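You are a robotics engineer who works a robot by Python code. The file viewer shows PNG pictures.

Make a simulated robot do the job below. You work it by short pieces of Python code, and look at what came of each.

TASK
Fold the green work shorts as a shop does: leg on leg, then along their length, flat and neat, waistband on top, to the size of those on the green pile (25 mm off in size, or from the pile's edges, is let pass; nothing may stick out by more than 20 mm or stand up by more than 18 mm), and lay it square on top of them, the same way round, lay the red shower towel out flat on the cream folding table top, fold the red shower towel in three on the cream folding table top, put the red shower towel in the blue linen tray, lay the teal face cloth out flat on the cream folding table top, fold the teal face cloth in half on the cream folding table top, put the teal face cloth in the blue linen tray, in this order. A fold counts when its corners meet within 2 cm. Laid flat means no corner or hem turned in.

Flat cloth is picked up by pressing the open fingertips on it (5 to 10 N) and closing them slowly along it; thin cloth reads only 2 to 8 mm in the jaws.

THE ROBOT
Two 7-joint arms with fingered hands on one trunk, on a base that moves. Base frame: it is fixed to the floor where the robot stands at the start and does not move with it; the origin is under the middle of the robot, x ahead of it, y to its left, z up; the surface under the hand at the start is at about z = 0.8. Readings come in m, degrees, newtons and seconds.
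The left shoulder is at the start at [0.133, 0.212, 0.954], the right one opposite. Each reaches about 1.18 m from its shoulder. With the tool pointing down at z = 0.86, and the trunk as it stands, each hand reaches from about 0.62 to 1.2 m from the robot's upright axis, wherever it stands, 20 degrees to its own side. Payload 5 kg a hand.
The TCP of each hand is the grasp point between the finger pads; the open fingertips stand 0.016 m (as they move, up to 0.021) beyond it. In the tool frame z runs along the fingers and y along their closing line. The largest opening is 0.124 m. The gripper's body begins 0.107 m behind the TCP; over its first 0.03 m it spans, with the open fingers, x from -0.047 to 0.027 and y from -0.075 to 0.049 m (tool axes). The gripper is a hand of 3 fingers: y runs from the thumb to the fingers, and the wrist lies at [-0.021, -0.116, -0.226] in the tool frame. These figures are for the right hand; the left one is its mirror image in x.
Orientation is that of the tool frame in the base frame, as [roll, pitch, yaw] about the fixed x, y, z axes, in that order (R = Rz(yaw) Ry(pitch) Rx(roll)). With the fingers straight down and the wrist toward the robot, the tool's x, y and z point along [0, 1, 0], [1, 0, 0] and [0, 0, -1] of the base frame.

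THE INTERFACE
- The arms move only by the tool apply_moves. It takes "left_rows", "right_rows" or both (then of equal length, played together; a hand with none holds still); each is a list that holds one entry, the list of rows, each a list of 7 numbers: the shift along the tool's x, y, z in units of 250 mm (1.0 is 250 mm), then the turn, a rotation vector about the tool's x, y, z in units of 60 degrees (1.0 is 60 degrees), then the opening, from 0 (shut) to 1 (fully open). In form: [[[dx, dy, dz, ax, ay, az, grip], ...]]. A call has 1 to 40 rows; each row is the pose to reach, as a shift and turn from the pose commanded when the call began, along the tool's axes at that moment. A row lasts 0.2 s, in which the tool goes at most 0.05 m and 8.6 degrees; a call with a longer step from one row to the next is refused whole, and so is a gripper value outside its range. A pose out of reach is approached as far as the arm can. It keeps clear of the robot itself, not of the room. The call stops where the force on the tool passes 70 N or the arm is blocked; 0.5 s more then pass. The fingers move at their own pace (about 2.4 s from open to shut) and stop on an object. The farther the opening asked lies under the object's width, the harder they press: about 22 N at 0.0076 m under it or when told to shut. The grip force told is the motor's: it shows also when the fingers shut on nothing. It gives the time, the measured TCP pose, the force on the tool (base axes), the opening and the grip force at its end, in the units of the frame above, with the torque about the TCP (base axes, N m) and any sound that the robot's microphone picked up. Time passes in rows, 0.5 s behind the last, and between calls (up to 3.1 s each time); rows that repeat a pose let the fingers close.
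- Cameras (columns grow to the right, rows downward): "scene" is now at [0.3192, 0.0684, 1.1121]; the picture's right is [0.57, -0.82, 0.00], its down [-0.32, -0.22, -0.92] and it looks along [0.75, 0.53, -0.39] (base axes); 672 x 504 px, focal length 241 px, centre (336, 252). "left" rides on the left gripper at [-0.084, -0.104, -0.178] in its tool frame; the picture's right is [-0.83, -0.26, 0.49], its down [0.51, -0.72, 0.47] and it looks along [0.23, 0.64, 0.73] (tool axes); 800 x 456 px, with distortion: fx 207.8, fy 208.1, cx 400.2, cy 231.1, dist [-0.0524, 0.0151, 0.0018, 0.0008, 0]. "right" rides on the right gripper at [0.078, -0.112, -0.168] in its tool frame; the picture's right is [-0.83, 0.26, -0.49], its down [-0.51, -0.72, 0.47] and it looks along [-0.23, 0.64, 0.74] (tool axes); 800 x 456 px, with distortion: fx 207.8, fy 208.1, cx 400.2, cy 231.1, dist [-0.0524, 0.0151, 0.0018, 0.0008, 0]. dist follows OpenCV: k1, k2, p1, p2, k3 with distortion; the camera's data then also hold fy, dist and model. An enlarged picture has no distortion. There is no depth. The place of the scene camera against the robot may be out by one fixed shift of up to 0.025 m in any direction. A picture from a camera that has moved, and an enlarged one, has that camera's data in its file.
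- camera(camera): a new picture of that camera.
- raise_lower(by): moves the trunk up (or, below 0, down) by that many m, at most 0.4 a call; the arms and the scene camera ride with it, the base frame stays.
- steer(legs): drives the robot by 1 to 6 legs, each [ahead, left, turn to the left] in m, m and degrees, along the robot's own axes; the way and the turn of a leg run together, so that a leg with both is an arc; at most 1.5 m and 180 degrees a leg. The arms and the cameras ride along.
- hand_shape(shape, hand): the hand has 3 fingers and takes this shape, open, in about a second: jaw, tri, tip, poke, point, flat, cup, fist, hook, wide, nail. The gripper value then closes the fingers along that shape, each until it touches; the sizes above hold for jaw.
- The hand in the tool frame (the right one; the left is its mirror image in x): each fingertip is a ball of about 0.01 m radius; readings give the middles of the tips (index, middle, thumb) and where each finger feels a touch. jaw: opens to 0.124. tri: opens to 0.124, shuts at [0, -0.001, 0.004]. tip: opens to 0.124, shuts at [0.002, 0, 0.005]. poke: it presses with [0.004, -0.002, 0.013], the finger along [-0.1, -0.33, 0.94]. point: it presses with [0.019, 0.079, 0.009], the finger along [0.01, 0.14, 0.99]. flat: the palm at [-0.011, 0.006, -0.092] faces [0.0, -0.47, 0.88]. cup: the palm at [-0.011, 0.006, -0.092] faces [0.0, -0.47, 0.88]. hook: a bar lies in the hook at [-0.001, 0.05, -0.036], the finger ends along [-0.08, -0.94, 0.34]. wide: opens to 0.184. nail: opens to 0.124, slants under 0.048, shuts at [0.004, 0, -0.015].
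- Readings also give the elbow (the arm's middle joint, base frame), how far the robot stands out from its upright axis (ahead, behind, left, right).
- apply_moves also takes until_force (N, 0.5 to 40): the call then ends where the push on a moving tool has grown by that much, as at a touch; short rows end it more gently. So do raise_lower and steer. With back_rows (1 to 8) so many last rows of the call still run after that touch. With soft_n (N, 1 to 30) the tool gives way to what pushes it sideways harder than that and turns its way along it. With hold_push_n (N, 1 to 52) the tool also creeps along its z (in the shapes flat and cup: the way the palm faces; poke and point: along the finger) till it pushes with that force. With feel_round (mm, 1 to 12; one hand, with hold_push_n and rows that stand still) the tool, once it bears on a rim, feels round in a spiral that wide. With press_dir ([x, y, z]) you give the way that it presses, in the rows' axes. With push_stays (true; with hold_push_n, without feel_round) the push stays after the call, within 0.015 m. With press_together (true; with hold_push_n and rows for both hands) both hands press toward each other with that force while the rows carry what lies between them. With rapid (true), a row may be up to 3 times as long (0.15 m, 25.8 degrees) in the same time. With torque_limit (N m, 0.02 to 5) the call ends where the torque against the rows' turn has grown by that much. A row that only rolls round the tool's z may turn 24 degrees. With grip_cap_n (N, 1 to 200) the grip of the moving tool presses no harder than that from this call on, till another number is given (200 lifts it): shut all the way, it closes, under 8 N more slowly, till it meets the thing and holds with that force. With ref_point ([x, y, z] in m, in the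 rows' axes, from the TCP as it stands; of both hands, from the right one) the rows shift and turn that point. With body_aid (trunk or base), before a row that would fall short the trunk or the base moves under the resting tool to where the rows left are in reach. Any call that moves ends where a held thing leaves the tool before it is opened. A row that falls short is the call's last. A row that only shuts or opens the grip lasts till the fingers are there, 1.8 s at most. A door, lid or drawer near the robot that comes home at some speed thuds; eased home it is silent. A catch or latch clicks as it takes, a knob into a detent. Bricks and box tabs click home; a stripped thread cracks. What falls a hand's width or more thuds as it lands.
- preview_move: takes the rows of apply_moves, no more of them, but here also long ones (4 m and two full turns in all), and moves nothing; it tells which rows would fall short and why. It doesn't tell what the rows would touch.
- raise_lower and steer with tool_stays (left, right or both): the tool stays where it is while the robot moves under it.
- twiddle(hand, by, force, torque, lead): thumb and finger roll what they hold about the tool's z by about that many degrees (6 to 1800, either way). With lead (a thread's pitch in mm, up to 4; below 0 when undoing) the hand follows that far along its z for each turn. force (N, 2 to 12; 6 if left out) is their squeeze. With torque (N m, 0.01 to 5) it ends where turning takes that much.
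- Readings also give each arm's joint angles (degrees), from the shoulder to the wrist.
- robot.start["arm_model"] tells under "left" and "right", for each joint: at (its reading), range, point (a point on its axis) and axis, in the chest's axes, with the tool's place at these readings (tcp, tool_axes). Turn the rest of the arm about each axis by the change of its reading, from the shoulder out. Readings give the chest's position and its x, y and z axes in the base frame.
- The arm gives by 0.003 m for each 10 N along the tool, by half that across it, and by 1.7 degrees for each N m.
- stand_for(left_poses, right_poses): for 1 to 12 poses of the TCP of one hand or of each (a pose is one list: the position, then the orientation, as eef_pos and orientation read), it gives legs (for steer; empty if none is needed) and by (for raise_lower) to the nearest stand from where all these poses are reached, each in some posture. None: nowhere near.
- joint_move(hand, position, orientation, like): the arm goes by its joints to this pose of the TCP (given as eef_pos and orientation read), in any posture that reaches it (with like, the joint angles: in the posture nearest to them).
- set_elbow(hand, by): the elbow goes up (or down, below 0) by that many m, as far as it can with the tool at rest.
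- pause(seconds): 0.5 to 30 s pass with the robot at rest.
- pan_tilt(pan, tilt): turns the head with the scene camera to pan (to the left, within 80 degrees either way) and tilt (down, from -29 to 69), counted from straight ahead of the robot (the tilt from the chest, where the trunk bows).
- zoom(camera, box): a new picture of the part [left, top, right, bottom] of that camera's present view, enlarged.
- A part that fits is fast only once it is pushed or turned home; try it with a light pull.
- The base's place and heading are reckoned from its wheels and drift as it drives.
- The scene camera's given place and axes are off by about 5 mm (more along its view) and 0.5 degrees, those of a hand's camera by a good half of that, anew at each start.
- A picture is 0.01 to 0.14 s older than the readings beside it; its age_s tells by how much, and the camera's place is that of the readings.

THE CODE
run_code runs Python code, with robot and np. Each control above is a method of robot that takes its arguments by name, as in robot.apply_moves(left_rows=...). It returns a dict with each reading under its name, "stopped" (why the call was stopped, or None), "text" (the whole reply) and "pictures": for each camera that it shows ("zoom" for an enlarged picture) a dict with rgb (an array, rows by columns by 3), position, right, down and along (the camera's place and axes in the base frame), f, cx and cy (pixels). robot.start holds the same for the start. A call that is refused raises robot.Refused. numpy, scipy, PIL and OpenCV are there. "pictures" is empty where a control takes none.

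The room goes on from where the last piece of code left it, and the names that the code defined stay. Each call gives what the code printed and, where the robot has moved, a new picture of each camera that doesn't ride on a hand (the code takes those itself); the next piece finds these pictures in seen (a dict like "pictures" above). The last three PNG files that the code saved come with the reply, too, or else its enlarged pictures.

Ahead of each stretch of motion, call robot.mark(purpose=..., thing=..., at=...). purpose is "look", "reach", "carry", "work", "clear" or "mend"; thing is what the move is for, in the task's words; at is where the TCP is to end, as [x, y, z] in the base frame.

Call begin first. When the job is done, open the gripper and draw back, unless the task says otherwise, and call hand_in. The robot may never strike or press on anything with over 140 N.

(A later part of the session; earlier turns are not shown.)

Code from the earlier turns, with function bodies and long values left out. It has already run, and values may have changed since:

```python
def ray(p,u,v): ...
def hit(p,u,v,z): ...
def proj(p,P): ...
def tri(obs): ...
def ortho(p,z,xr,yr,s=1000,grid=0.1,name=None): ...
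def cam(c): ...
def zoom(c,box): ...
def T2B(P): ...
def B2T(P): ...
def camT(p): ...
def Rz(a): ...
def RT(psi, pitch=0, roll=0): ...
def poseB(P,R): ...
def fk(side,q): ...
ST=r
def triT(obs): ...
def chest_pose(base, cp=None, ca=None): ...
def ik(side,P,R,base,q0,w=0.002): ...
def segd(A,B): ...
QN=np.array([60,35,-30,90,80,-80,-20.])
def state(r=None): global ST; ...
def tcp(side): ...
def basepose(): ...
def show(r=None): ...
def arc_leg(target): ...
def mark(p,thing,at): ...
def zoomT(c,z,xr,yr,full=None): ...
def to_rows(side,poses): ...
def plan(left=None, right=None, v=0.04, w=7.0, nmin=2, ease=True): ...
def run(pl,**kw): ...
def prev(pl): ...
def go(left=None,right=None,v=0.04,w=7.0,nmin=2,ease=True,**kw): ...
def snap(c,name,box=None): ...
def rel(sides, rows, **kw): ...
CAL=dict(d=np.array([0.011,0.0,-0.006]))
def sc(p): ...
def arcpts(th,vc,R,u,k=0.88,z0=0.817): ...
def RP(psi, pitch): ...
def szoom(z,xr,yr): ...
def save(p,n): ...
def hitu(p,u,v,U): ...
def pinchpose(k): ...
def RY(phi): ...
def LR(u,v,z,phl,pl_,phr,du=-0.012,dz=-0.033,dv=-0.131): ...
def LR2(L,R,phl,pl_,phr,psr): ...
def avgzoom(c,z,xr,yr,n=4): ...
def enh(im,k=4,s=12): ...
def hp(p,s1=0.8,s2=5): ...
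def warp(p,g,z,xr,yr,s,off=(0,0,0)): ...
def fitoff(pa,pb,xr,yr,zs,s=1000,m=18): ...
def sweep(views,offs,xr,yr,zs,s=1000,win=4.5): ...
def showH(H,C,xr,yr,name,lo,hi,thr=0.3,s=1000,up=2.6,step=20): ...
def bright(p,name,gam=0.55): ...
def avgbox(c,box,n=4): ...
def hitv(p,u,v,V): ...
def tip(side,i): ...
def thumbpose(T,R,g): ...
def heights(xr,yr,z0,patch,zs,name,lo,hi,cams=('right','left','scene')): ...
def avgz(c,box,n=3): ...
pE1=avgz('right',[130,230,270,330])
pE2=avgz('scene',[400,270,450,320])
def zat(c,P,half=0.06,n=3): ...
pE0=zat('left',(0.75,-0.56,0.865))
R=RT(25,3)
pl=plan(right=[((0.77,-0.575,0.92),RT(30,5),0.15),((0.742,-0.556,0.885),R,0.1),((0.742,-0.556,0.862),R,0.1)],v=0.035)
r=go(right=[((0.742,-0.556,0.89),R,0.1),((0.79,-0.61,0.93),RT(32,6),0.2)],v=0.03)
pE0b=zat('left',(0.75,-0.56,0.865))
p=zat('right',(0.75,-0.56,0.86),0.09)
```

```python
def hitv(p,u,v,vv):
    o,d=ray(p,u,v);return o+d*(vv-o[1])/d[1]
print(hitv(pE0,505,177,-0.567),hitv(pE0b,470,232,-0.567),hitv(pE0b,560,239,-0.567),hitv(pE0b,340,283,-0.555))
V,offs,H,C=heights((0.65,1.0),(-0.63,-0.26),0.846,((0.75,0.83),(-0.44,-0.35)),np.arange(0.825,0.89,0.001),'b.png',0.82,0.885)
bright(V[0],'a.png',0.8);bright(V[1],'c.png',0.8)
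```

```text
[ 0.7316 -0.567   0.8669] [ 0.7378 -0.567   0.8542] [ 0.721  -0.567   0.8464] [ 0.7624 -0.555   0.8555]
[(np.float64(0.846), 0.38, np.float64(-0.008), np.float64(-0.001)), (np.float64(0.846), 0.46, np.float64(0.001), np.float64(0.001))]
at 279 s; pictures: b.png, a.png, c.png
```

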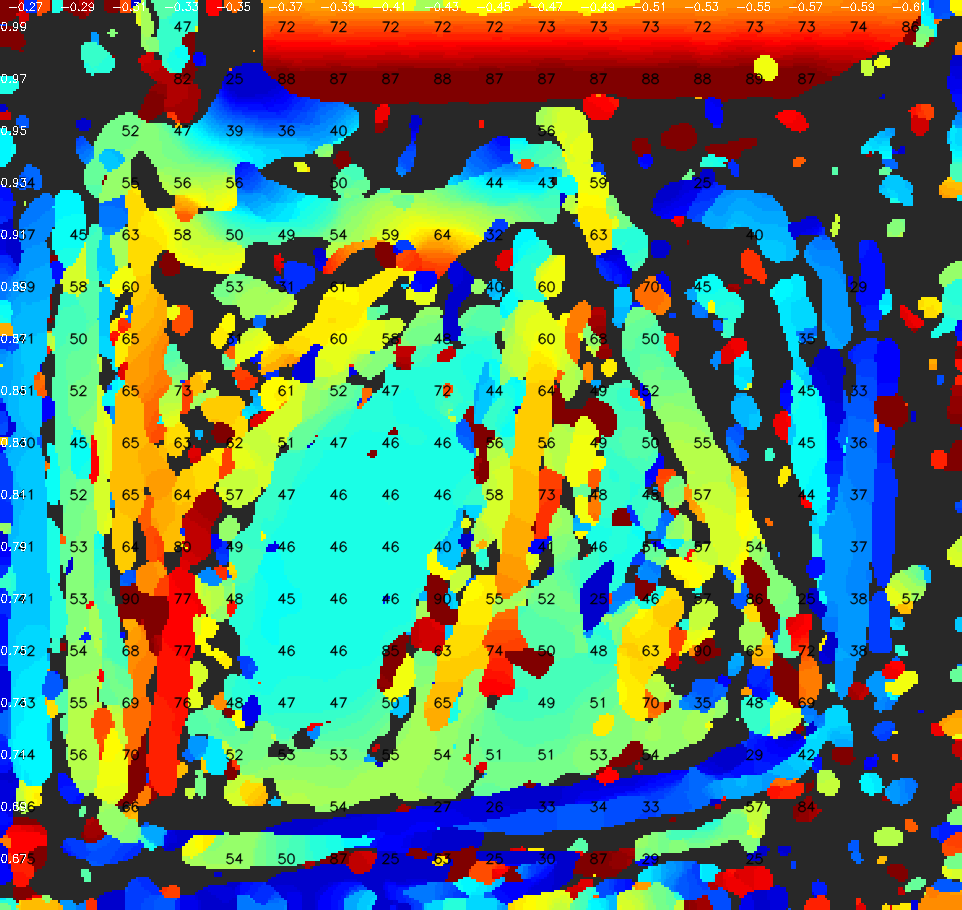

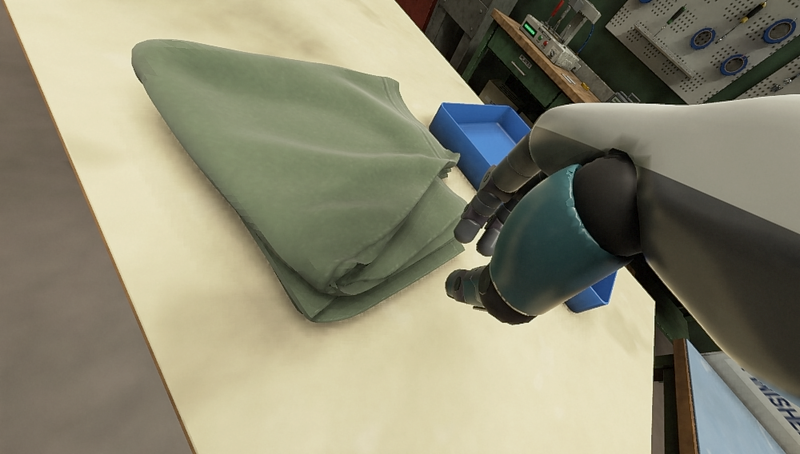

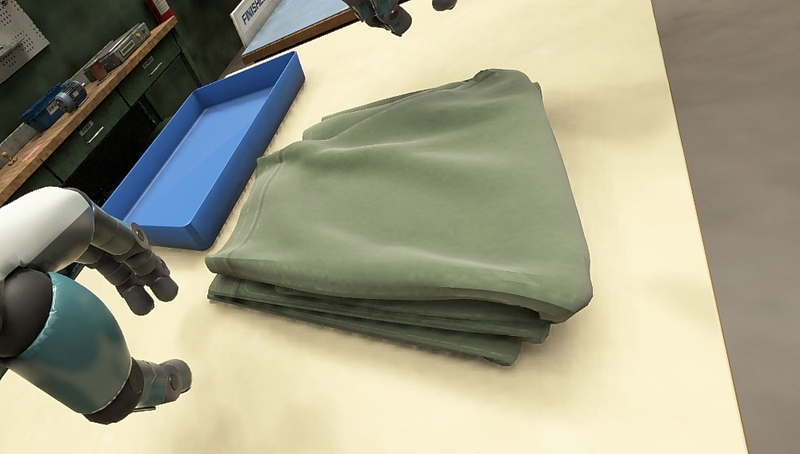

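```python
pS0=zat('right',(0.80,-0.315,0.86),0.16);bright(pS0,'a.png',0.7)
mark('work','green work shorts',(0.722,-0.319,0.852))
R=RT(-5,2)
pl=plan(left=[((0.76,-0.285,0.92),RT(-15,5),0.25),((0.722,-0.319,0.885),R,0.2),((0.722,-0.319,0.86),R,0.2)],v=0.035)
prev(pl)
for P in[(0.785,-0.316,0.848),(0.85,-0.314,0.848),(0.905,-0.313,0.848)]:
    q,err,ang,pts=ik('left',np.array(P),R,basepose(),np.array(ST['left_joints'] if 'left_joints' in ST else QN['left']),0.01) if False else (None,)*4
print(ST.keys())
```

```text
rows 9 every row is in reach
left fingertips at the last pose, as now bent (base frame): [[0.819, -0.06, 0.855], [0.814, -0.036, 0.855], [0.755, -0.068, 0.855]]
dict_keys(['stopped', 'text', 't', 'left_eef_pos', 'left_orientation', 'left_force', 'left_wrist_torque', 'left_finger_gap', 'left_finger_force', 'left_shape', 'left_fingertips', 'left_joint angles', 'left_elbow', 'right_eef_pos', 'right_orientation', 'right_force', 'right_wrist_torque', 'right_finger_gap', 'right_finger_force', 'right_shape', 'right_fingertips', 'right_joint angles', 'right_elbow', "right joints allow a turn about the tool's z of", 'trunk travel left (down, up)', 'robot x, y, heading', 'stands out', 'chest position', 'chest axes', 'head pan, tilt', 'pictures'])
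at 279 s; pictures: scene, a.png
```

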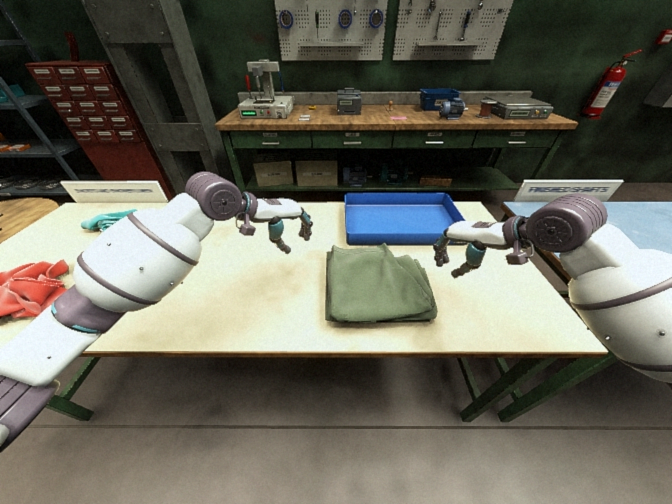

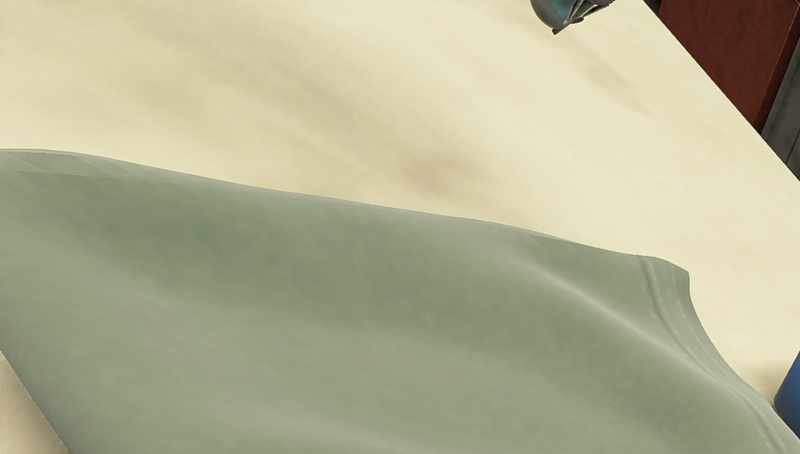

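```python
print([hitv(pS0,u,v,-0.308).round(3) for u,v in[(20,149),(150,167),(300,193),(500,224),(600,248),(660,257)]])
r=run(pl);show(r)
r=rel(['left'],[((0,0,0),0.2)]*8,hold_push_n=25);show(r)
p=zat('right',(0.76,-0.315,0.86),0.12);bright(p,'a.png',0.7)
p=zat('scene',(0.75,-0.33,0.86),0.10);bright(p,'b.png',0.7)
```

```text
[array([ 0.699, -0.308,  0.865]), array([ 0.727, -0.308,  0.865]), array([ 0.768, -0.308,  0.864]), array([ 0.842, -0.308,  0.863]), array([ 0.894, -0.308,  0.858]), array([ 0.931, -0.308,  0.858])]
t 281.6 stopped None base [ 0.0897 -0.3205  0.3   ]
left [ 0.7219 -0.3188  0.8597] z [ 0.04  0.   -1.  ] y [ 1.   -0.09  0.03] F [0.3 0.1 1.6] gap 0.0222 ff 2.4 
    q [64.6, 27.1, -51.9, 124.2, 16.5, -98.0, 54.2] elb [0.44 0.08 0.89]
right [ 0.7906 -0.61    0.9176] z [ 0.08  0.05 -1.  ] y [0.85 0.52 0.1 ] F [-0.  -0.7 -0.3] gap 0.0241 ff 0.0 
    q [51.8, 50.4, -16.3, 115.4, 59.4, -72.6, 1.6] elb [ 0.33 -0.9   0.96]
  > left joints allow a turn about the tool's z of: [250.0, -30.0]
t 283.5 stopped None base [ 0.0897 -0.3205  0.3   ]
left [ 0.7219 -0.3188  0.8535] z [ 0.04 -0.01 -1.  ] y [ 1.   -0.09  0.04] F [-0.3 -0.1 24.4] gap 0.0206 ff 0.2 
    q [63.8, 27.2, -51.9, 123.8, 16.0, -96.8, 54.2] elb [0.44 0.08 0.89]
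right [ 0.7888 -0.6102  0.9183] z [ 0.08  0.05 -1.  ] y [0.85 0.52 0.1 ] F [ 0.2 -0.7 -0.1] gap 0.0241 ff 0.0 
    q [51.8, 50.4, -16.3, 115.4, 59.3, -72.6, 1.5] elb [ 0.33 -0.9   0.96]
  > left_mean force: [-0.1, 0.16, 17.69]
  > right_mean force: [0.36, -0.66, -0.3]
  > left joints allow a turn about the tool's z of: [250.0, -30.0]
at 284 s; pictures: scene, a.png, b.png
```

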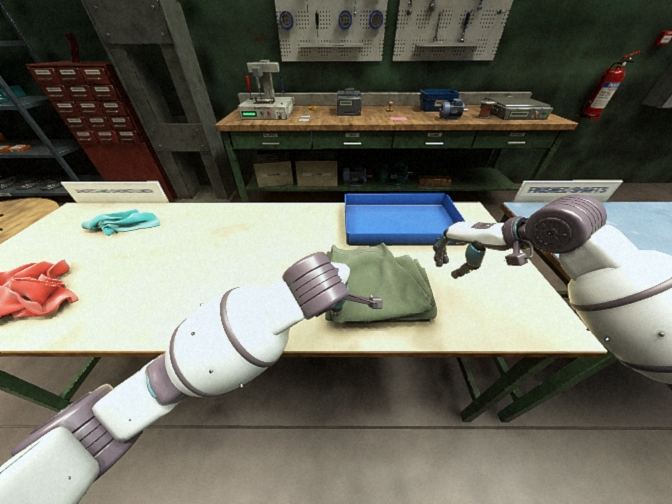

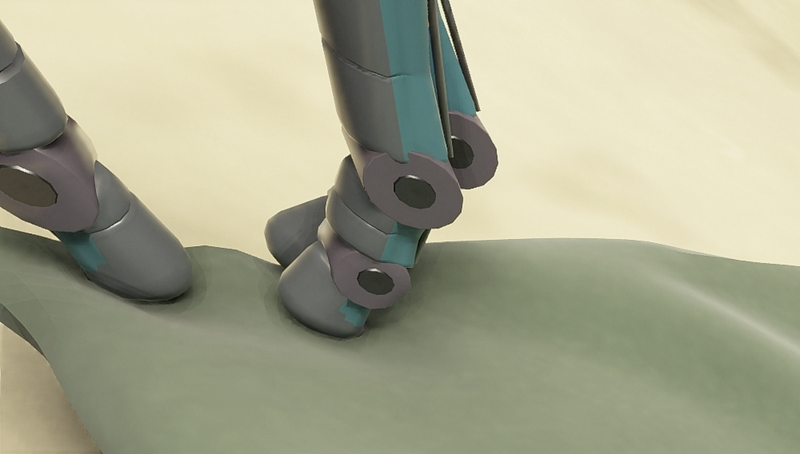

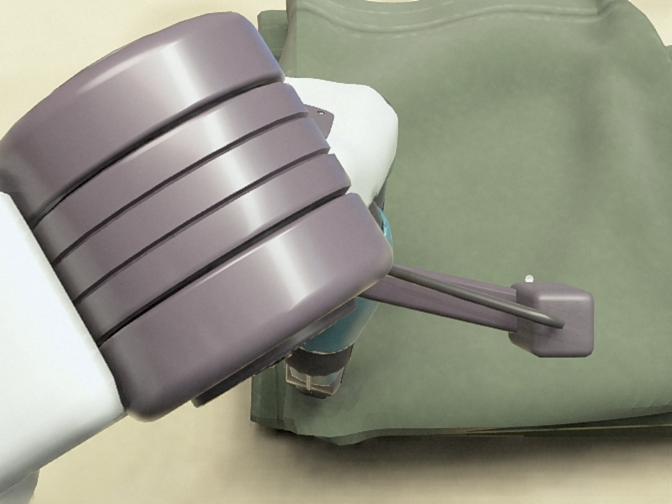

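```python
mark('work','green work shorts',(0.865,-0.315,0.853))
rows=[];g=0.2
def pat(rows,a,b,g,h=0.035,hold=3):
    a=np.array(a,float);b=np.array(b,float);up=np.array([0,0,1.])
    rows+=[(a+up*0.02,g),(a*0.8+b*0.2+up*h,g),(a*0.25+b*0.75+up*(h+0.003),g),(b+up*0.028,g),(b+up*0.012,g),(b+up*0.004,g)]+[(b,g)]*hold
pat(rows,(0,0,0),(0.07,0.002,0.0),g)
pat(rows,(0.07,0.002,0),(0.142,0.004,0.0),g)
rows+=[((0.142,0.004,0.02),g),((0.143,0.012,0.05),g),((0.146,0.045,0.075),0.25),((0.152,0.09,0.083),0.3),((0.158,0.118,0.085),0.35)]
r=rel(['left'],rows);show(r)
pS1=zat('right',(0.80,-0.315,0.86),0.18);bright(pS1,'a.png',0.7)
p=zat('left',(0.80,-0.36,0.85),0.2);bright(p,'b.png',0.7)
p=szoom(0.85,(0.62,1.02),(-0.66,-0.22));ortho(p,0.85,(0.62,1.02),(-0.66,-0.22),s=1800,grid=0.05,name='c.png')
```

```text
t 284.7 stopped stopped in row 4 (left hand): the held thing left the tool; the commanded pose is now the measured one base [ 0.0895 -0.3206  0.3   ]
left [ 0.7558 -0.3168  0.8793] z [ 0.04  0.   -1.  ] y [ 1.   -0.09  0.04] F [ 0.2 -0.1  0.8] gap 0.0242 ff 0.1 
    q [67.2, 25.6, -49.8, 120.4, 18.6, -97.5, 51.6] elb [0.46 0.07 0.9 ]
right [ 0.7893 -0.6101  0.9201] z [ 0.08  0.05 -1.  ] y [0.85 0.52 0.1 ] F [-0.3 -0.6  0. ] gap 0.0241 ff 0.2 
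    q [52.0, 50.4, -16.3, 115.4, 59.4, -72.7, 1.6] elb [ 0.33 -0.9   0.96]
  > left joints allow a turn about the tool's z of: [240.0, -30.0]
  > stopped in row 4 (left hand): the held thing left the tool; the commanded pose is now the measured one
at 285 s; pictures: scene, a.png, b.png, c.png
```

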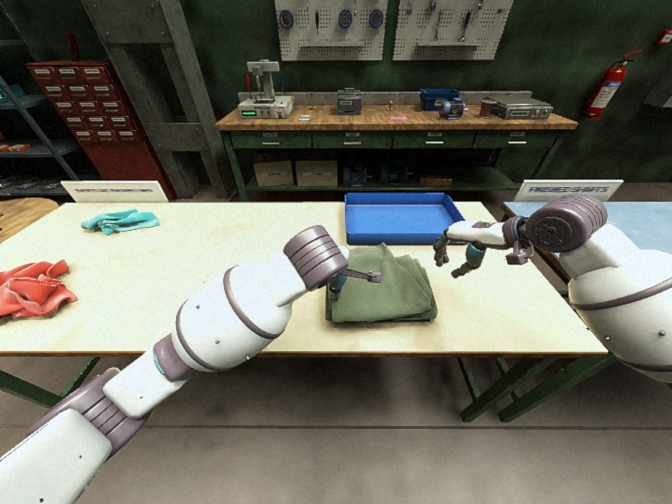

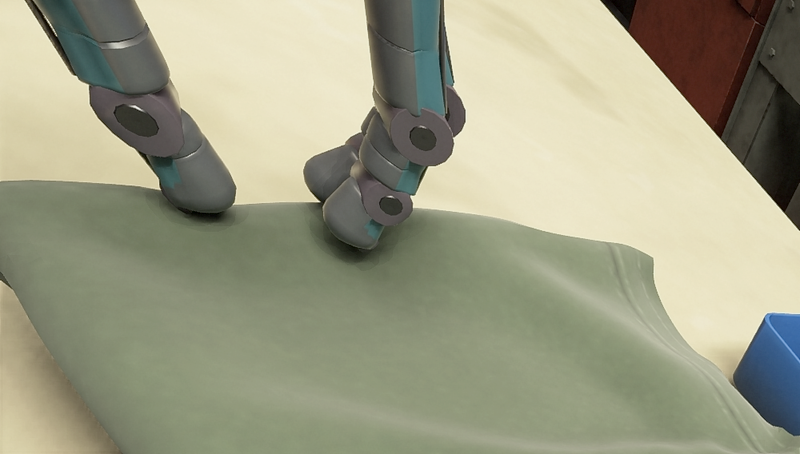

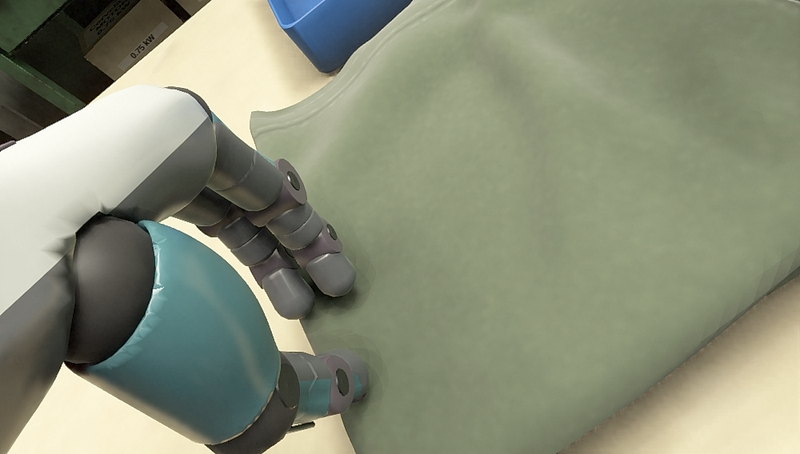

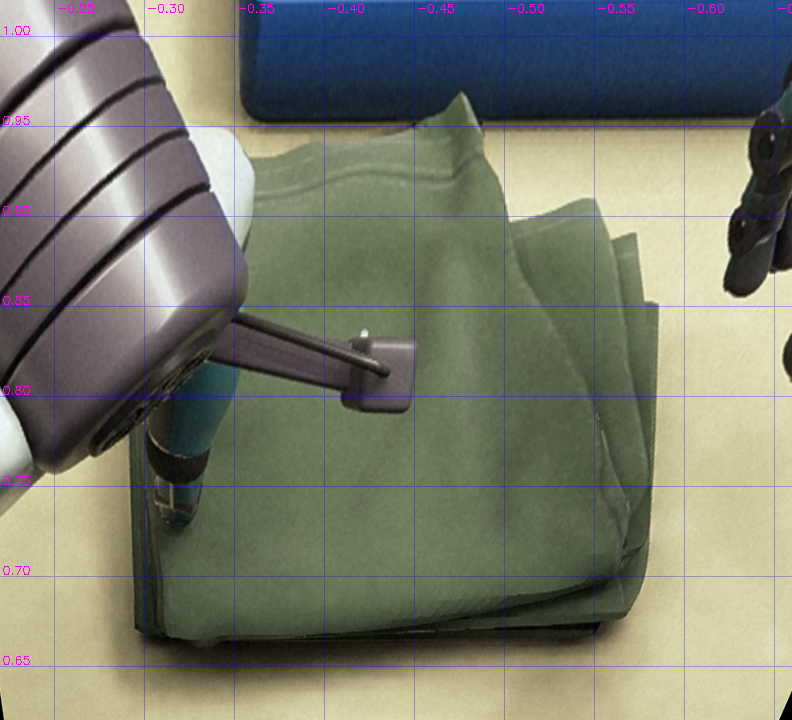

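```python
print([hitv(pS1,u,v,-0.308).round(3) for u,v in[(20,181),(100,184),(150,188),(270,203),(430,209),(500,219),(570,236),(625,245)]])
```

```text
[array([ 0.687, -0.308,  0.855]), array([ 0.706, -0.308,  0.858]), array([ 0.718, -0.308,  0.859]), array([ 0.753, -0.308,  0.859]), array([ 0.814, -0.308,  0.867]), array([ 0.847, -0.308,  0.867]), array([ 0.888, -0.308,  0.863]), array([ 0.925, -0.308,  0.863])]
at 285 s; pictures: none, as the robot has not moved
```

```python
mark('work','green work shorts',(0.868,-0.312,0.853))
P0=tcp('left')[0]
def A(u,v,z,g): return (np.array([u,v,z])-P0,g)
rows=[A(0.785,-0.315,0.885,0.2),A(0.797,-0.314,0.874,0.2),A(0.797,-0.314,0.858,0.2),A(0.797,-0.314,0.849,0.2)]+[A(0.797,-0.314,0.8455,0.2)]*4
rows+=[A(0.797,-0.314,0.858,0.25),A(0.80,-0.314,0.878,0.27),A(0.83,-0.313,0.89,0.25),A(0.862,-0.312,0.886,0.2),A(0.87,-0.312,0.874,0.2),A(0.87,-0.312,0.858,0.2),A(0.87,-0.312,0.849,0.2)]+[A(0.87,-0.312,0.845,0.2)]*4
r=rel(['left'],rows);show(r)
p=zat('right',(0.80,-0.315,0.86),0.18);bright(p,'a.png',0.7)
```

```text
t 289.0 stopped None base [ 0.0897 -0.3205  0.3   ]
left [ 0.8695 -0.3133  0.8532] z [ 0.03 -0.   -1.  ] y [ 1.   -0.09  0.03] F [-3.1 -0.7 21. ] gap 0.0194 ff 0.6 
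    q [71.7, 22.1, -48.4, 102.6, 20.8, -86.7, 45.0] elb [0.49 0.04 0.92]
right [ 0.7888 -0.6103  0.9191] z [ 0.08  0.05 -1.  ] y [0.85 0.52 0.1 ] F [ 0.  -0.9 -0.3] gap 0.0241 ff 0.1 
    q [51.9, 50.4, -16.3, 115.4, 59.4, -72.7, 1.6] elb [ 0.33 -0.9   0.96]
  > left_mean force: [-3.81, -1.92, 20.74]
  > right_mean force: [0.21, -0.73, -0.22]
  > left joints allow a turn about the tool's z of: [220.0, -50.0]
at 289 s; pictures: scene, a.png
```

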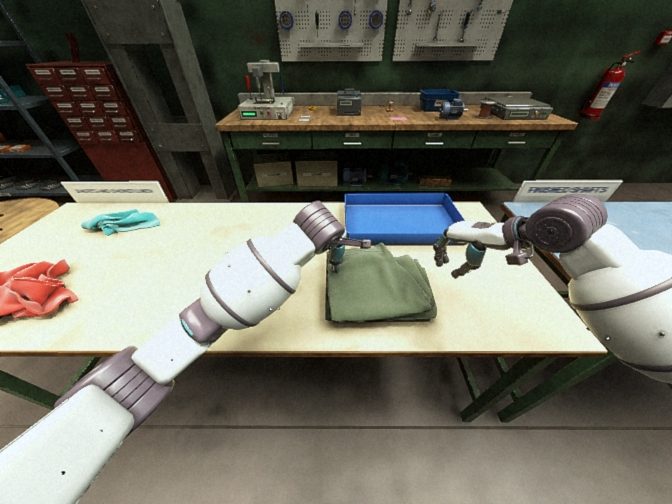

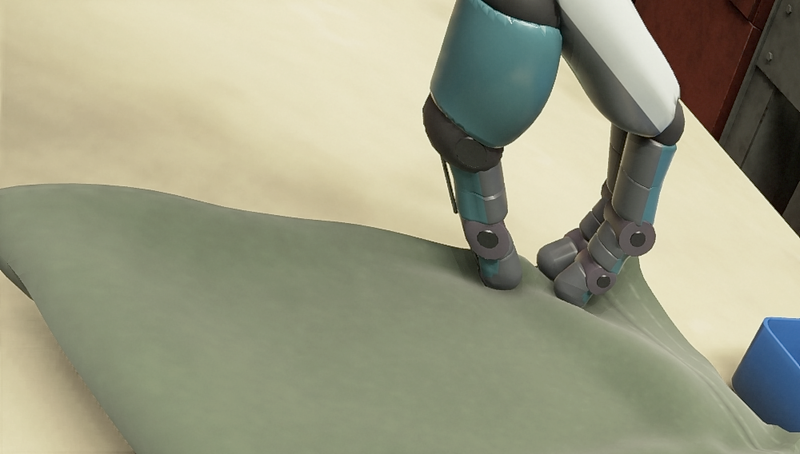

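```python
mark('clear','green work shorts',(0.88,-0.20,0.93))
r=go(left=[((0.8695,-0.313,0.875),RT(-5,2),0.28),((0.872,-0.29,0.92),RT(-15,5),0.33),((0.88,-0.20,0.938),RT(-45,12),0.35)],v=0.03);show(r)
pS1=zat('right',(0.80,-0.315,0.86),0.18);bright(pS1,'a.png',0.7)
V,offs,H,C=heights((0.65,1.0),(-0.63,-0.26),0.846,((0.75,0.83),(-0.44,-0.35)),np.arange(0.825,0.89,0.001),'b.png',0.82,0.885)
p=zat('left',(0.82,-0.40,0.85),0.2);bright(p,'c.png',0.8)
```

```text
t 292.0 stopped None base [ 0.0897 -0.3205  0.3   ]
left [ 0.8797 -0.1996  0.9276] z [ 0.15 -0.14 -0.98] y [ 0.69 -0.69  0.21] F [0.2 0.  0.3] gap 0.0418 ff 0.1 
    q [72.6, 40.5, -40.1, 103.2, 62.2, -62.2, -3.6] elb [0.45 0.18 0.98]
right [ 0.7908 -0.6102  0.9179] z [ 0.08  0.05 -1.  ] y [0.85 0.52 0.1 ] F [-0.3 -0.6 -0.3] gap 0.0241 ff 0.0 
    q [51.9, 50.3, -16.4, 115.4, 59.4, -72.6, 1.5] elb [ 0.33 -0.9   0.96]
  > left joints allow a turn about the tool's z of: [170.0, -100.0]
[(np.float64(0.846), 0.63, np.float64(-0.007), np.float64(0.0)), (np.float64(0.846), 0.59, np.float64(0.001), np.float64(0.002))]
at 292 s; pictures: scene, a.png, b.png, c.png
```

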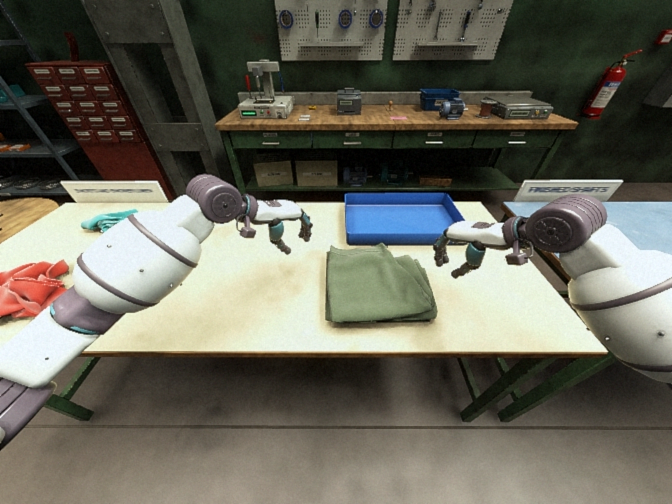

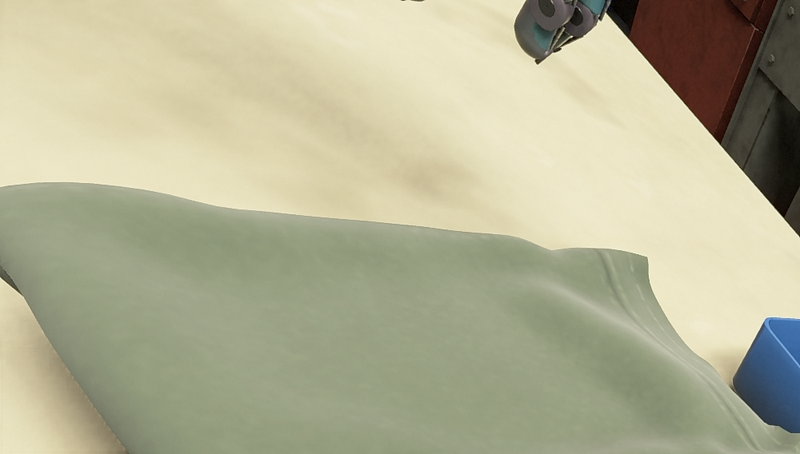

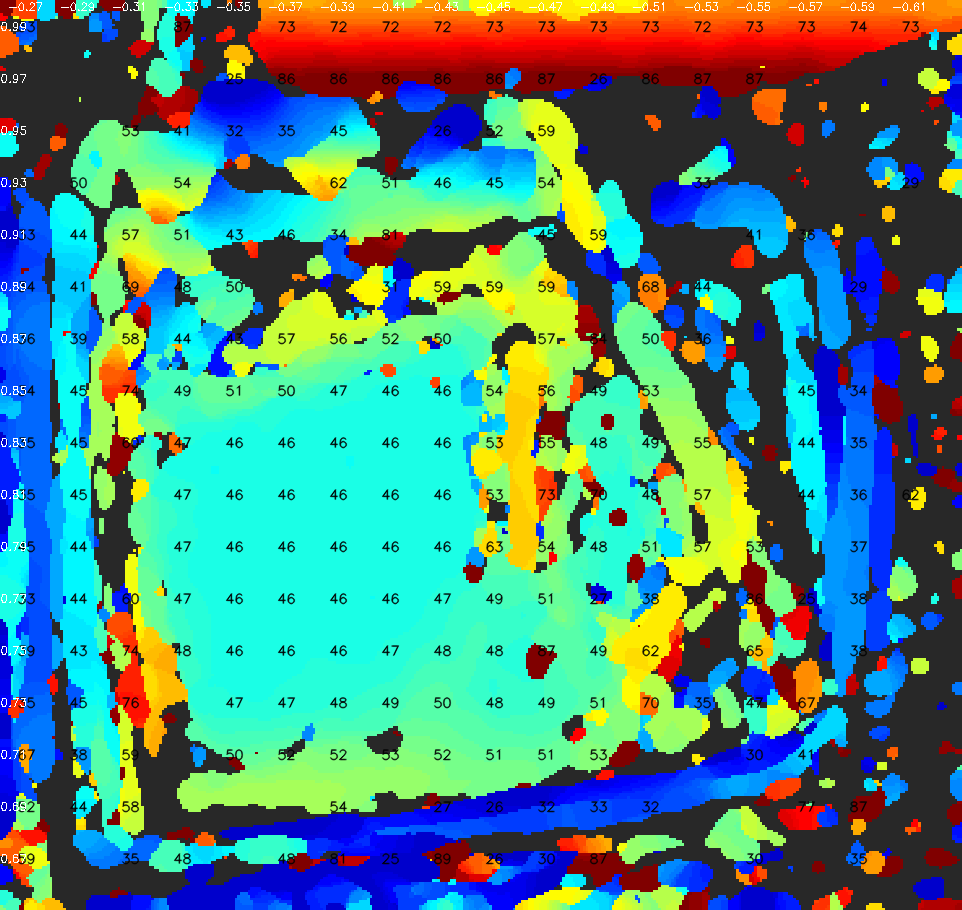

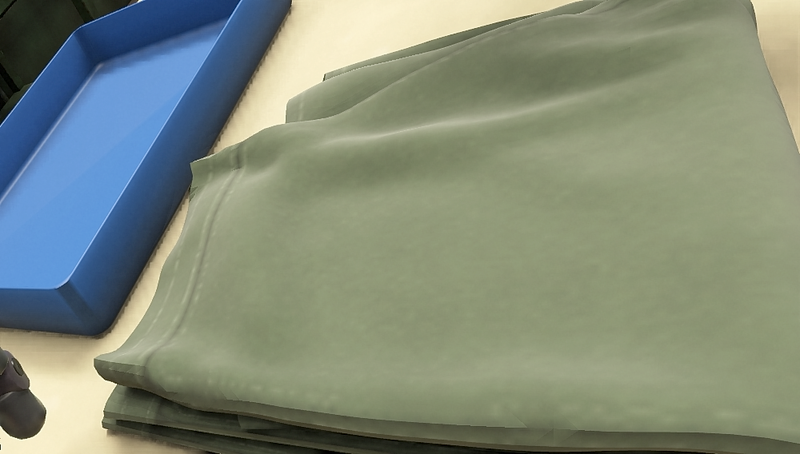

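```python
print([hitv(pS1,u,v,-0.303).round(3) for u,v in[(20,184),(70,182),(150,191),(230,208),(400,226),(510,235),(560,250),(600,248),(645,256)]])
pa=zat('right',(0.915,-0.46,0.855),0.05);bright(pa,'a.png',0.7)
pb=zat('left',(0.90,-0.47,0.855),0.07);bright(pb,'b.png',0.7)
pc=zat('scene',(0.915,-0.46,0.855),0.05);bright(pc,'c.png',0.7)
```

```text
[array([ 0.688, -0.303,  0.85 ]), array([ 0.7  , -0.303,  0.853]), array([ 0.72 , -0.303,  0.854]), array([ 0.742, -0.303,  0.851]), array([ 0.804, -0.303,  0.853]), array([ 0.857, -0.303,  0.856]), array([ 0.887, -0.303,  0.851]), array([ 0.912, -0.303,  0.856]), array([ 0.946, -0.303,  0.854])]
at 292 s; pictures: a.png, b.png, c.png
```

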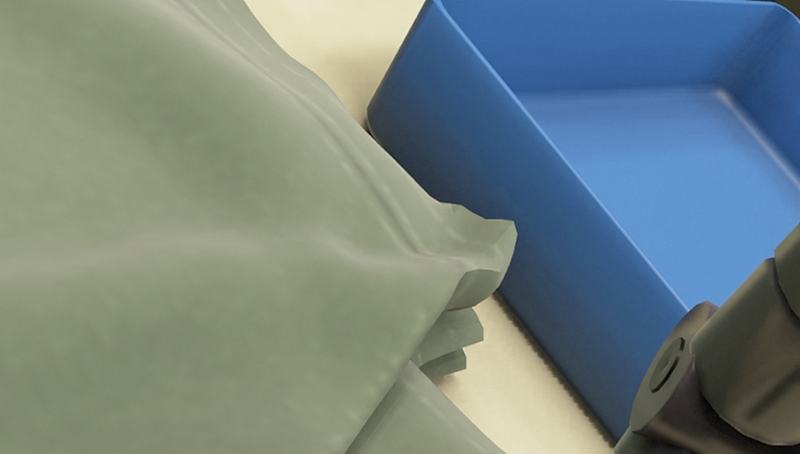

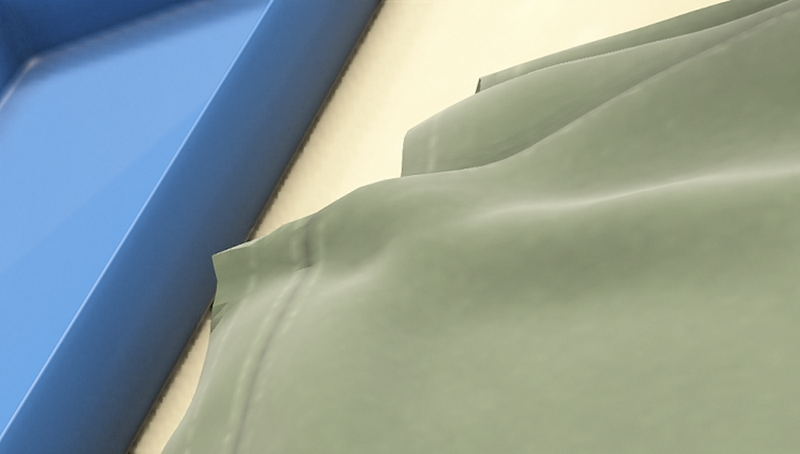

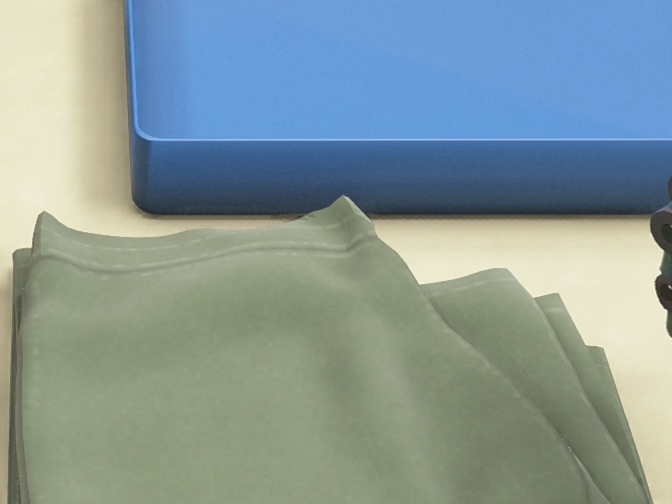

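```python
pb2=dict(pb);pb2['position']=pb['position']+np.array([-0.007,0,0])
print(tri([(pa,513,221),(pb2,213,256),(pc,344,196)]))
print(tri([(pa,466,272),(pb2,315,215),(pc,376,236)]))
print(hitv(pb2,385,181,-0.478),hitv(pb2,700,178,-0.47))
print(tri([(pa,484,338),(pa,484,338.1)]) if False else hit(pa,484,338,0.83))
```

```text
(array([ 0.9555, -0.4671,  0.8598]), [0.0015, 0.0013, 0.002])
(array([ 0.922 , -0.4805,  0.8594]), [0.0012, 0.0006, 0.0014])
[ 0.8933 -0.478   0.8687] [ 0.8065 -0.47    0.8569]
[ 0.946 -0.485  0.83 ]
at 292 s; pictures: none, as the robot has not moved
```

```python
mark('work','green work shorts',(0.91,-0.474,0.85))
R=RT(25,3);g=0.2
a=np.array([0.806,-0.531,0.0]);b=np.array([0.912,-0.472,0])
Z=lambda z:np.array([0,0,z])
pl=plan(right=[(a+[0,-0.01,0.905],R,g),(a+Z(0.872),R,g)],v=0.03)['right']
pl+=[(a+Z(z),R,g) for z in(0.857,0.848,0.8445,0.8445,0.8445,0.8445)]
pl+=[(a+Z(0.857),R,0.25),(a+Z(0.878),R,0.27),(a*0.7+b*0.3+Z(0.893),R,0.25),(a*0.35+b*0.65+Z(0.897),R,0.22),(a*0.05+b*0.95+Z(0.89),R,g),(b+Z(0.873),R,g)]
pl+=[(b+Z(z),R,g) for z in(0.857,0.847,0.843,0.843,0.843,0.843)]
r=run({'right':pl});show(r)
p=zat('left',(0.90,-0.47,0.855),0.07);bright(p,'a.png',0.7)
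mark('clear','green work shorts',(0.86,-0.60,0.94))
r=go(right=[(b+Z(0.875),R,0.28),(b+[-0.005,-0.02,0.92],R,0.33),((0.86,-0.60,0.948),RT(35,8),0.35)],v=0.03);show(r)
V,offs,H,C=heights((0.65,1.0),(-0.63,-0.26),0.846,((0.75,0.83),(-0.44,-0.35)),np.arange(0.825,0.89,0.001),'b.png',0.82,0.885)
p=szoom(0.85,(0.62,1.02),(-0.66,-0.22));ortho(p,0.85,(0.62,1.02),(-0.66,-0.22),s=1800,grid=0.05,name='c.png')
```

```text
t 297.3 stopped None base [ 0.0897 -0.3205  0.3   ]
left [ 0.879  -0.1996  0.928 ] z [ 0.15 -0.14 -0.98] y [ 0.69 -0.69  0.21] F [0.2 0.  0.1] gap 0.0418 ff 0.0 
    q [72.7, 40.4, -40.1, 103.1, 62.2, -62.2, -3.6] elb [0.45 0.18 0.98]
right [ 0.9119 -0.4709  0.8517] z [ 0.05  0.02 -1.  ] y [0.91 0.42 0.05] F [ 1.1 -0.8 16.4] gap 0.0247 ff 0.0 
    q [65.7, 30.3, -31.8, 97.5, 39.7, -74.2, 9.4] elb [ 0.45 -0.76  0.92]
  > left_mean force: [0.24, 0.05, 0.1]
  > right_mean force: [0.51, -0.97, 16.3]
  > right joints allow a turn about the tool's z of: [130.0, -180.0]
t 299.4 stopped None base [ 0.0897 -0.3205  0.3   ]
left [ 0.8802 -0.1997  0.9271] z [ 0.15 -0.14 -0.98] y [ 0.69 -0.69  0.21] F [ 0.3 -0.   0.2] gap 0.0418 ff 0.1 
    q [72.7, 40.5, -40.1, 103.1, 62.2, -62.2, -3.6] elb [0.45 0.18 0.98]
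right [ 0.8598 -0.6013  0.9389] z [ 0.12  0.08 -0.99] y [0.81 0.57 0.14] F [-0.3 -0.8 -0.6] gap 0.0433 ff 0.0 
    q [60.3, 44.9, -18.9, 105.6, 61.4, -72.7, -6.4] elb [ 0.38 -0.87  0.96]
  > right joints allow a turn about the tool's z of: [90.0, -180.0]
[(np.float64(0.846), 0.66, np.float64(-0.007), np.float64(-0.001)), (np.float64(0.846), 0.59, np.float64(0.002), np.float64(0.001))]
at 299 s; pictures: scene, a.png, b.png, c.png
```

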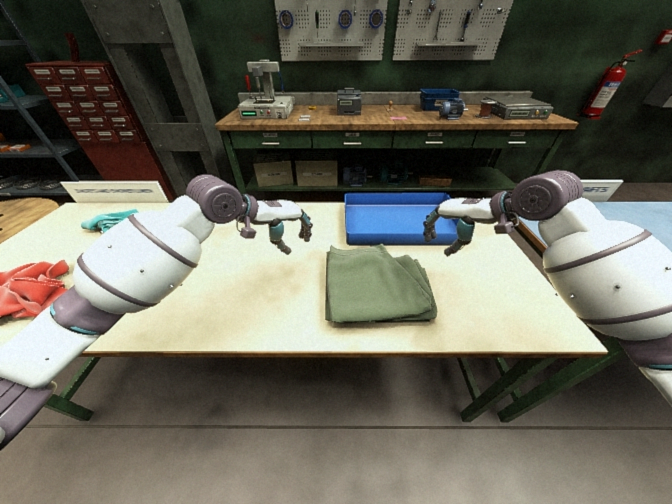

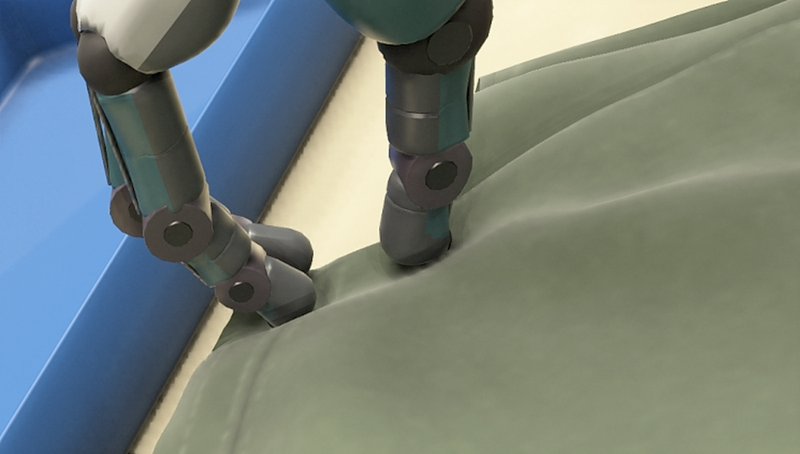

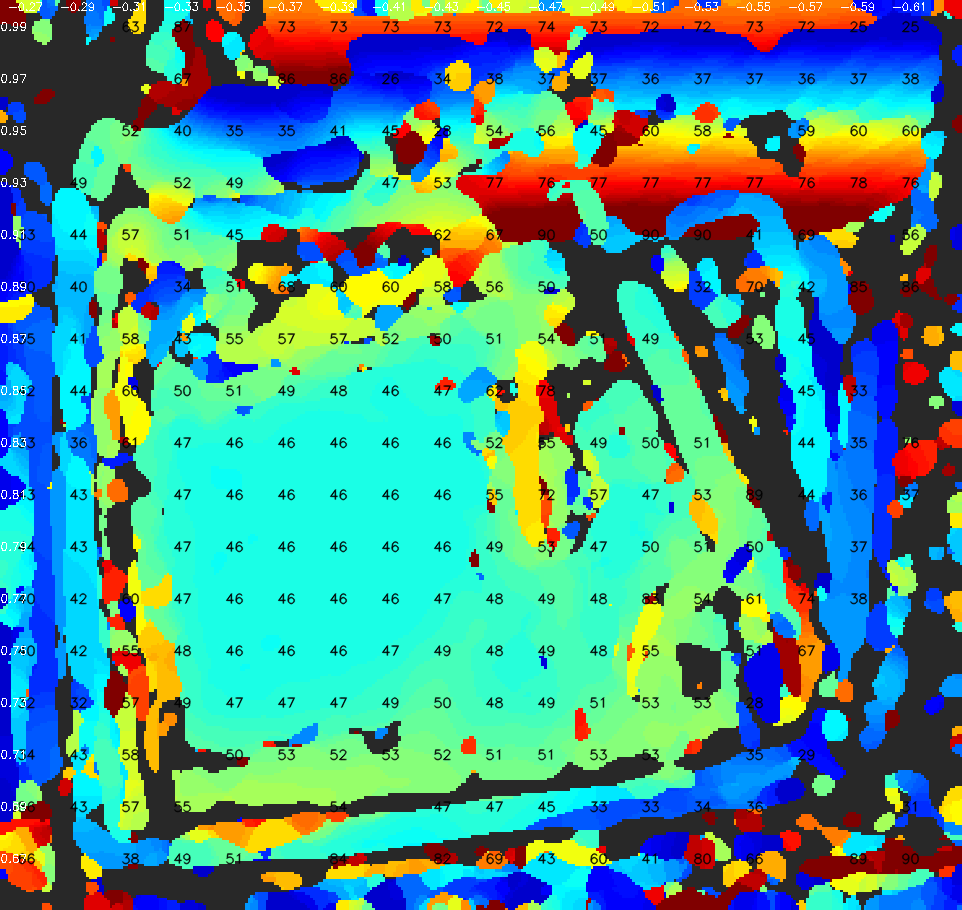

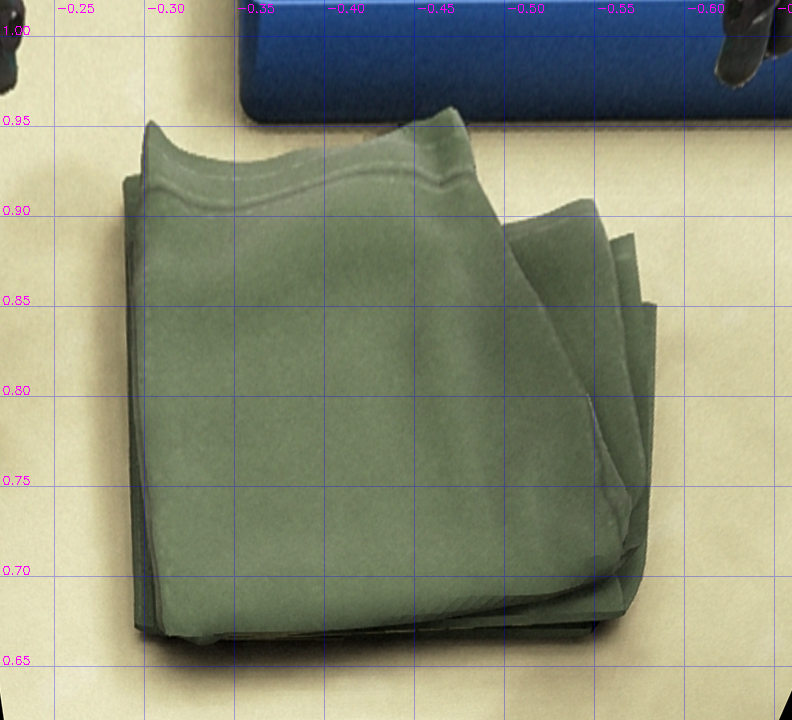

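```python
print(ST['trunk travel left (down, up)'],ST['stands out'],ST['chest position'])
p=zoom('scene',[0,190,170,330]);bright(camT(p),'a.png',0.9)
```

```text
[-0.426, 0.138] [0.86, 0.26, 0.6, 0.64] [0.247, -0.2582, 1.2409]
at 299 s; pictures: a.png
```

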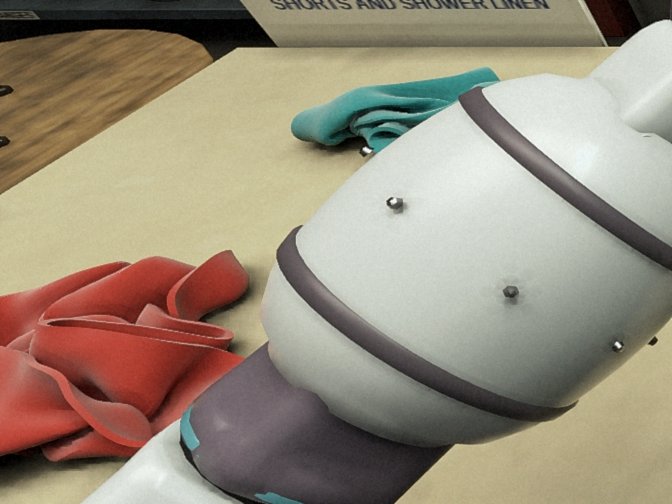

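```python
mark('look','red shower towel',tcp('left')[0])
r=robot.pan_tilt(pan=55,tilt=42);state(r)
```

```text
at 301 s; pictures: scene
```

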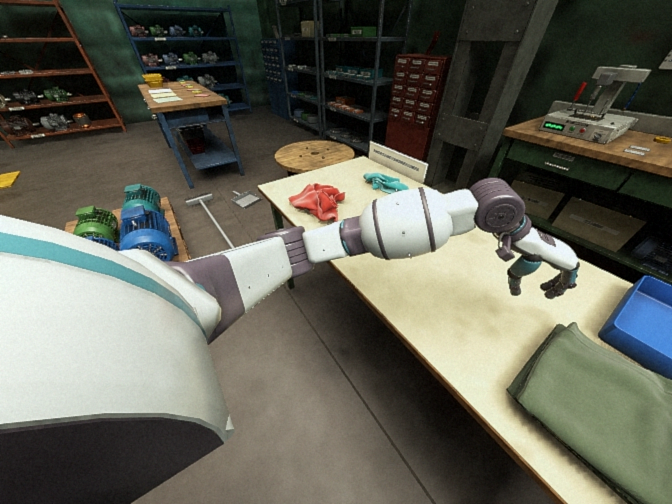

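```python
p=sc(seen['scene'])
for n,(u,v) in dict(pal=(188,260),pal2=(170,200),broom=(235,247),leg=(292,287)).items(): print(n,hit(p,u,v,0.05).round(2))
q=sc(zoom('scene',[270,165,370,240]));bright(q,'a.png',0.9)
ortho(q,0.82,(0.6,1.05),(0.3,0.93),s=1300,grid=0.1,name='b.png');pT0=q
```

```text
pal [0.11 1.55 0.05]
pal2 [0.13 2.67 0.05]
broom [0.47 1.5  0.05]
leg [0.66 0.84 0.05]
at 301 s; pictures: a.png, b.png
```

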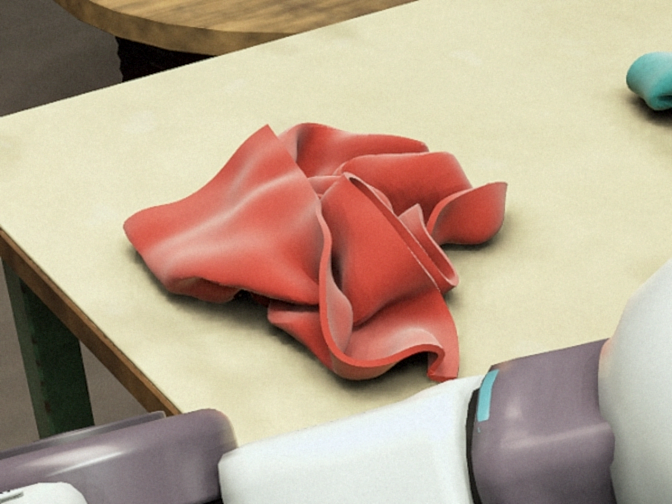

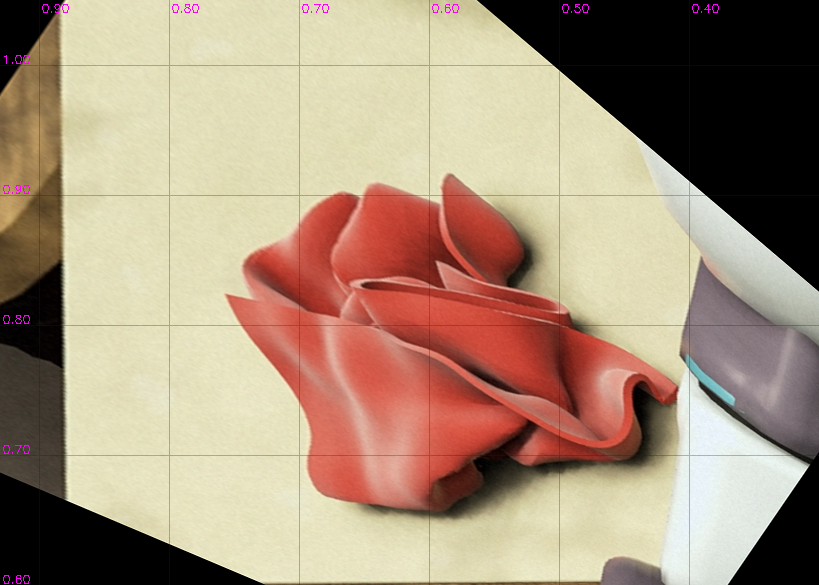

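```python
mark('reach','red shower towel',(0.82,0.86,0.99))
r=go(left=[((0.86,-0.04,0.99),RT(-35,8),0.35)],right=[((0.86,-0.60,0.99),RT(35,8),0.35)])
r=robot.steer(legs=[arc_leg((0.05,0.58,0))]);show(r)
r=robot.pan_tilt(pan=0,tilt=42);state(r)
xr,yr=(0.62,0.98),(0.38,0.80)
pS=avgzoom('scene',0.83,xr,yr,3);bright(pS,'a.png',0.9)
pL=avgzoom('left',0.83,xr,yr,3);bright(pL,'b.png',0.9)
pR=avgzoom('right',0.83,xr,yr,3);bright(pR,'c.png',0.9)
```

```text
t 310.9 stopped None base [0.045  0.5688 0.9   ]
left [0.816  0.854  0.9897] z [ 0.11 -0.08 -0.99] y [ 0.81 -0.57  0.14] F [ 0.3 -0.   0.2] gap 0.0418 ff 0.1 
    q [72.2, 53.4, -32.2, 104.8, 70.2, -67.8, -1.9] elb [0.35 1.15 1.04]
right [0.8185 0.2936 0.9902] z [ 0.12  0.08 -0.99] y [0.81 0.57 0.14] F [-0.3 -0.5 -0.3] gap 0.0433 ff 0.0 
    q [65.0, 45.2, -18.8, 106.4, 63.0, -77.1, -4.3] elb [0.36 0.02 0.98]
at 313 s; pictures: scene, a.png, b.png, c.png
```

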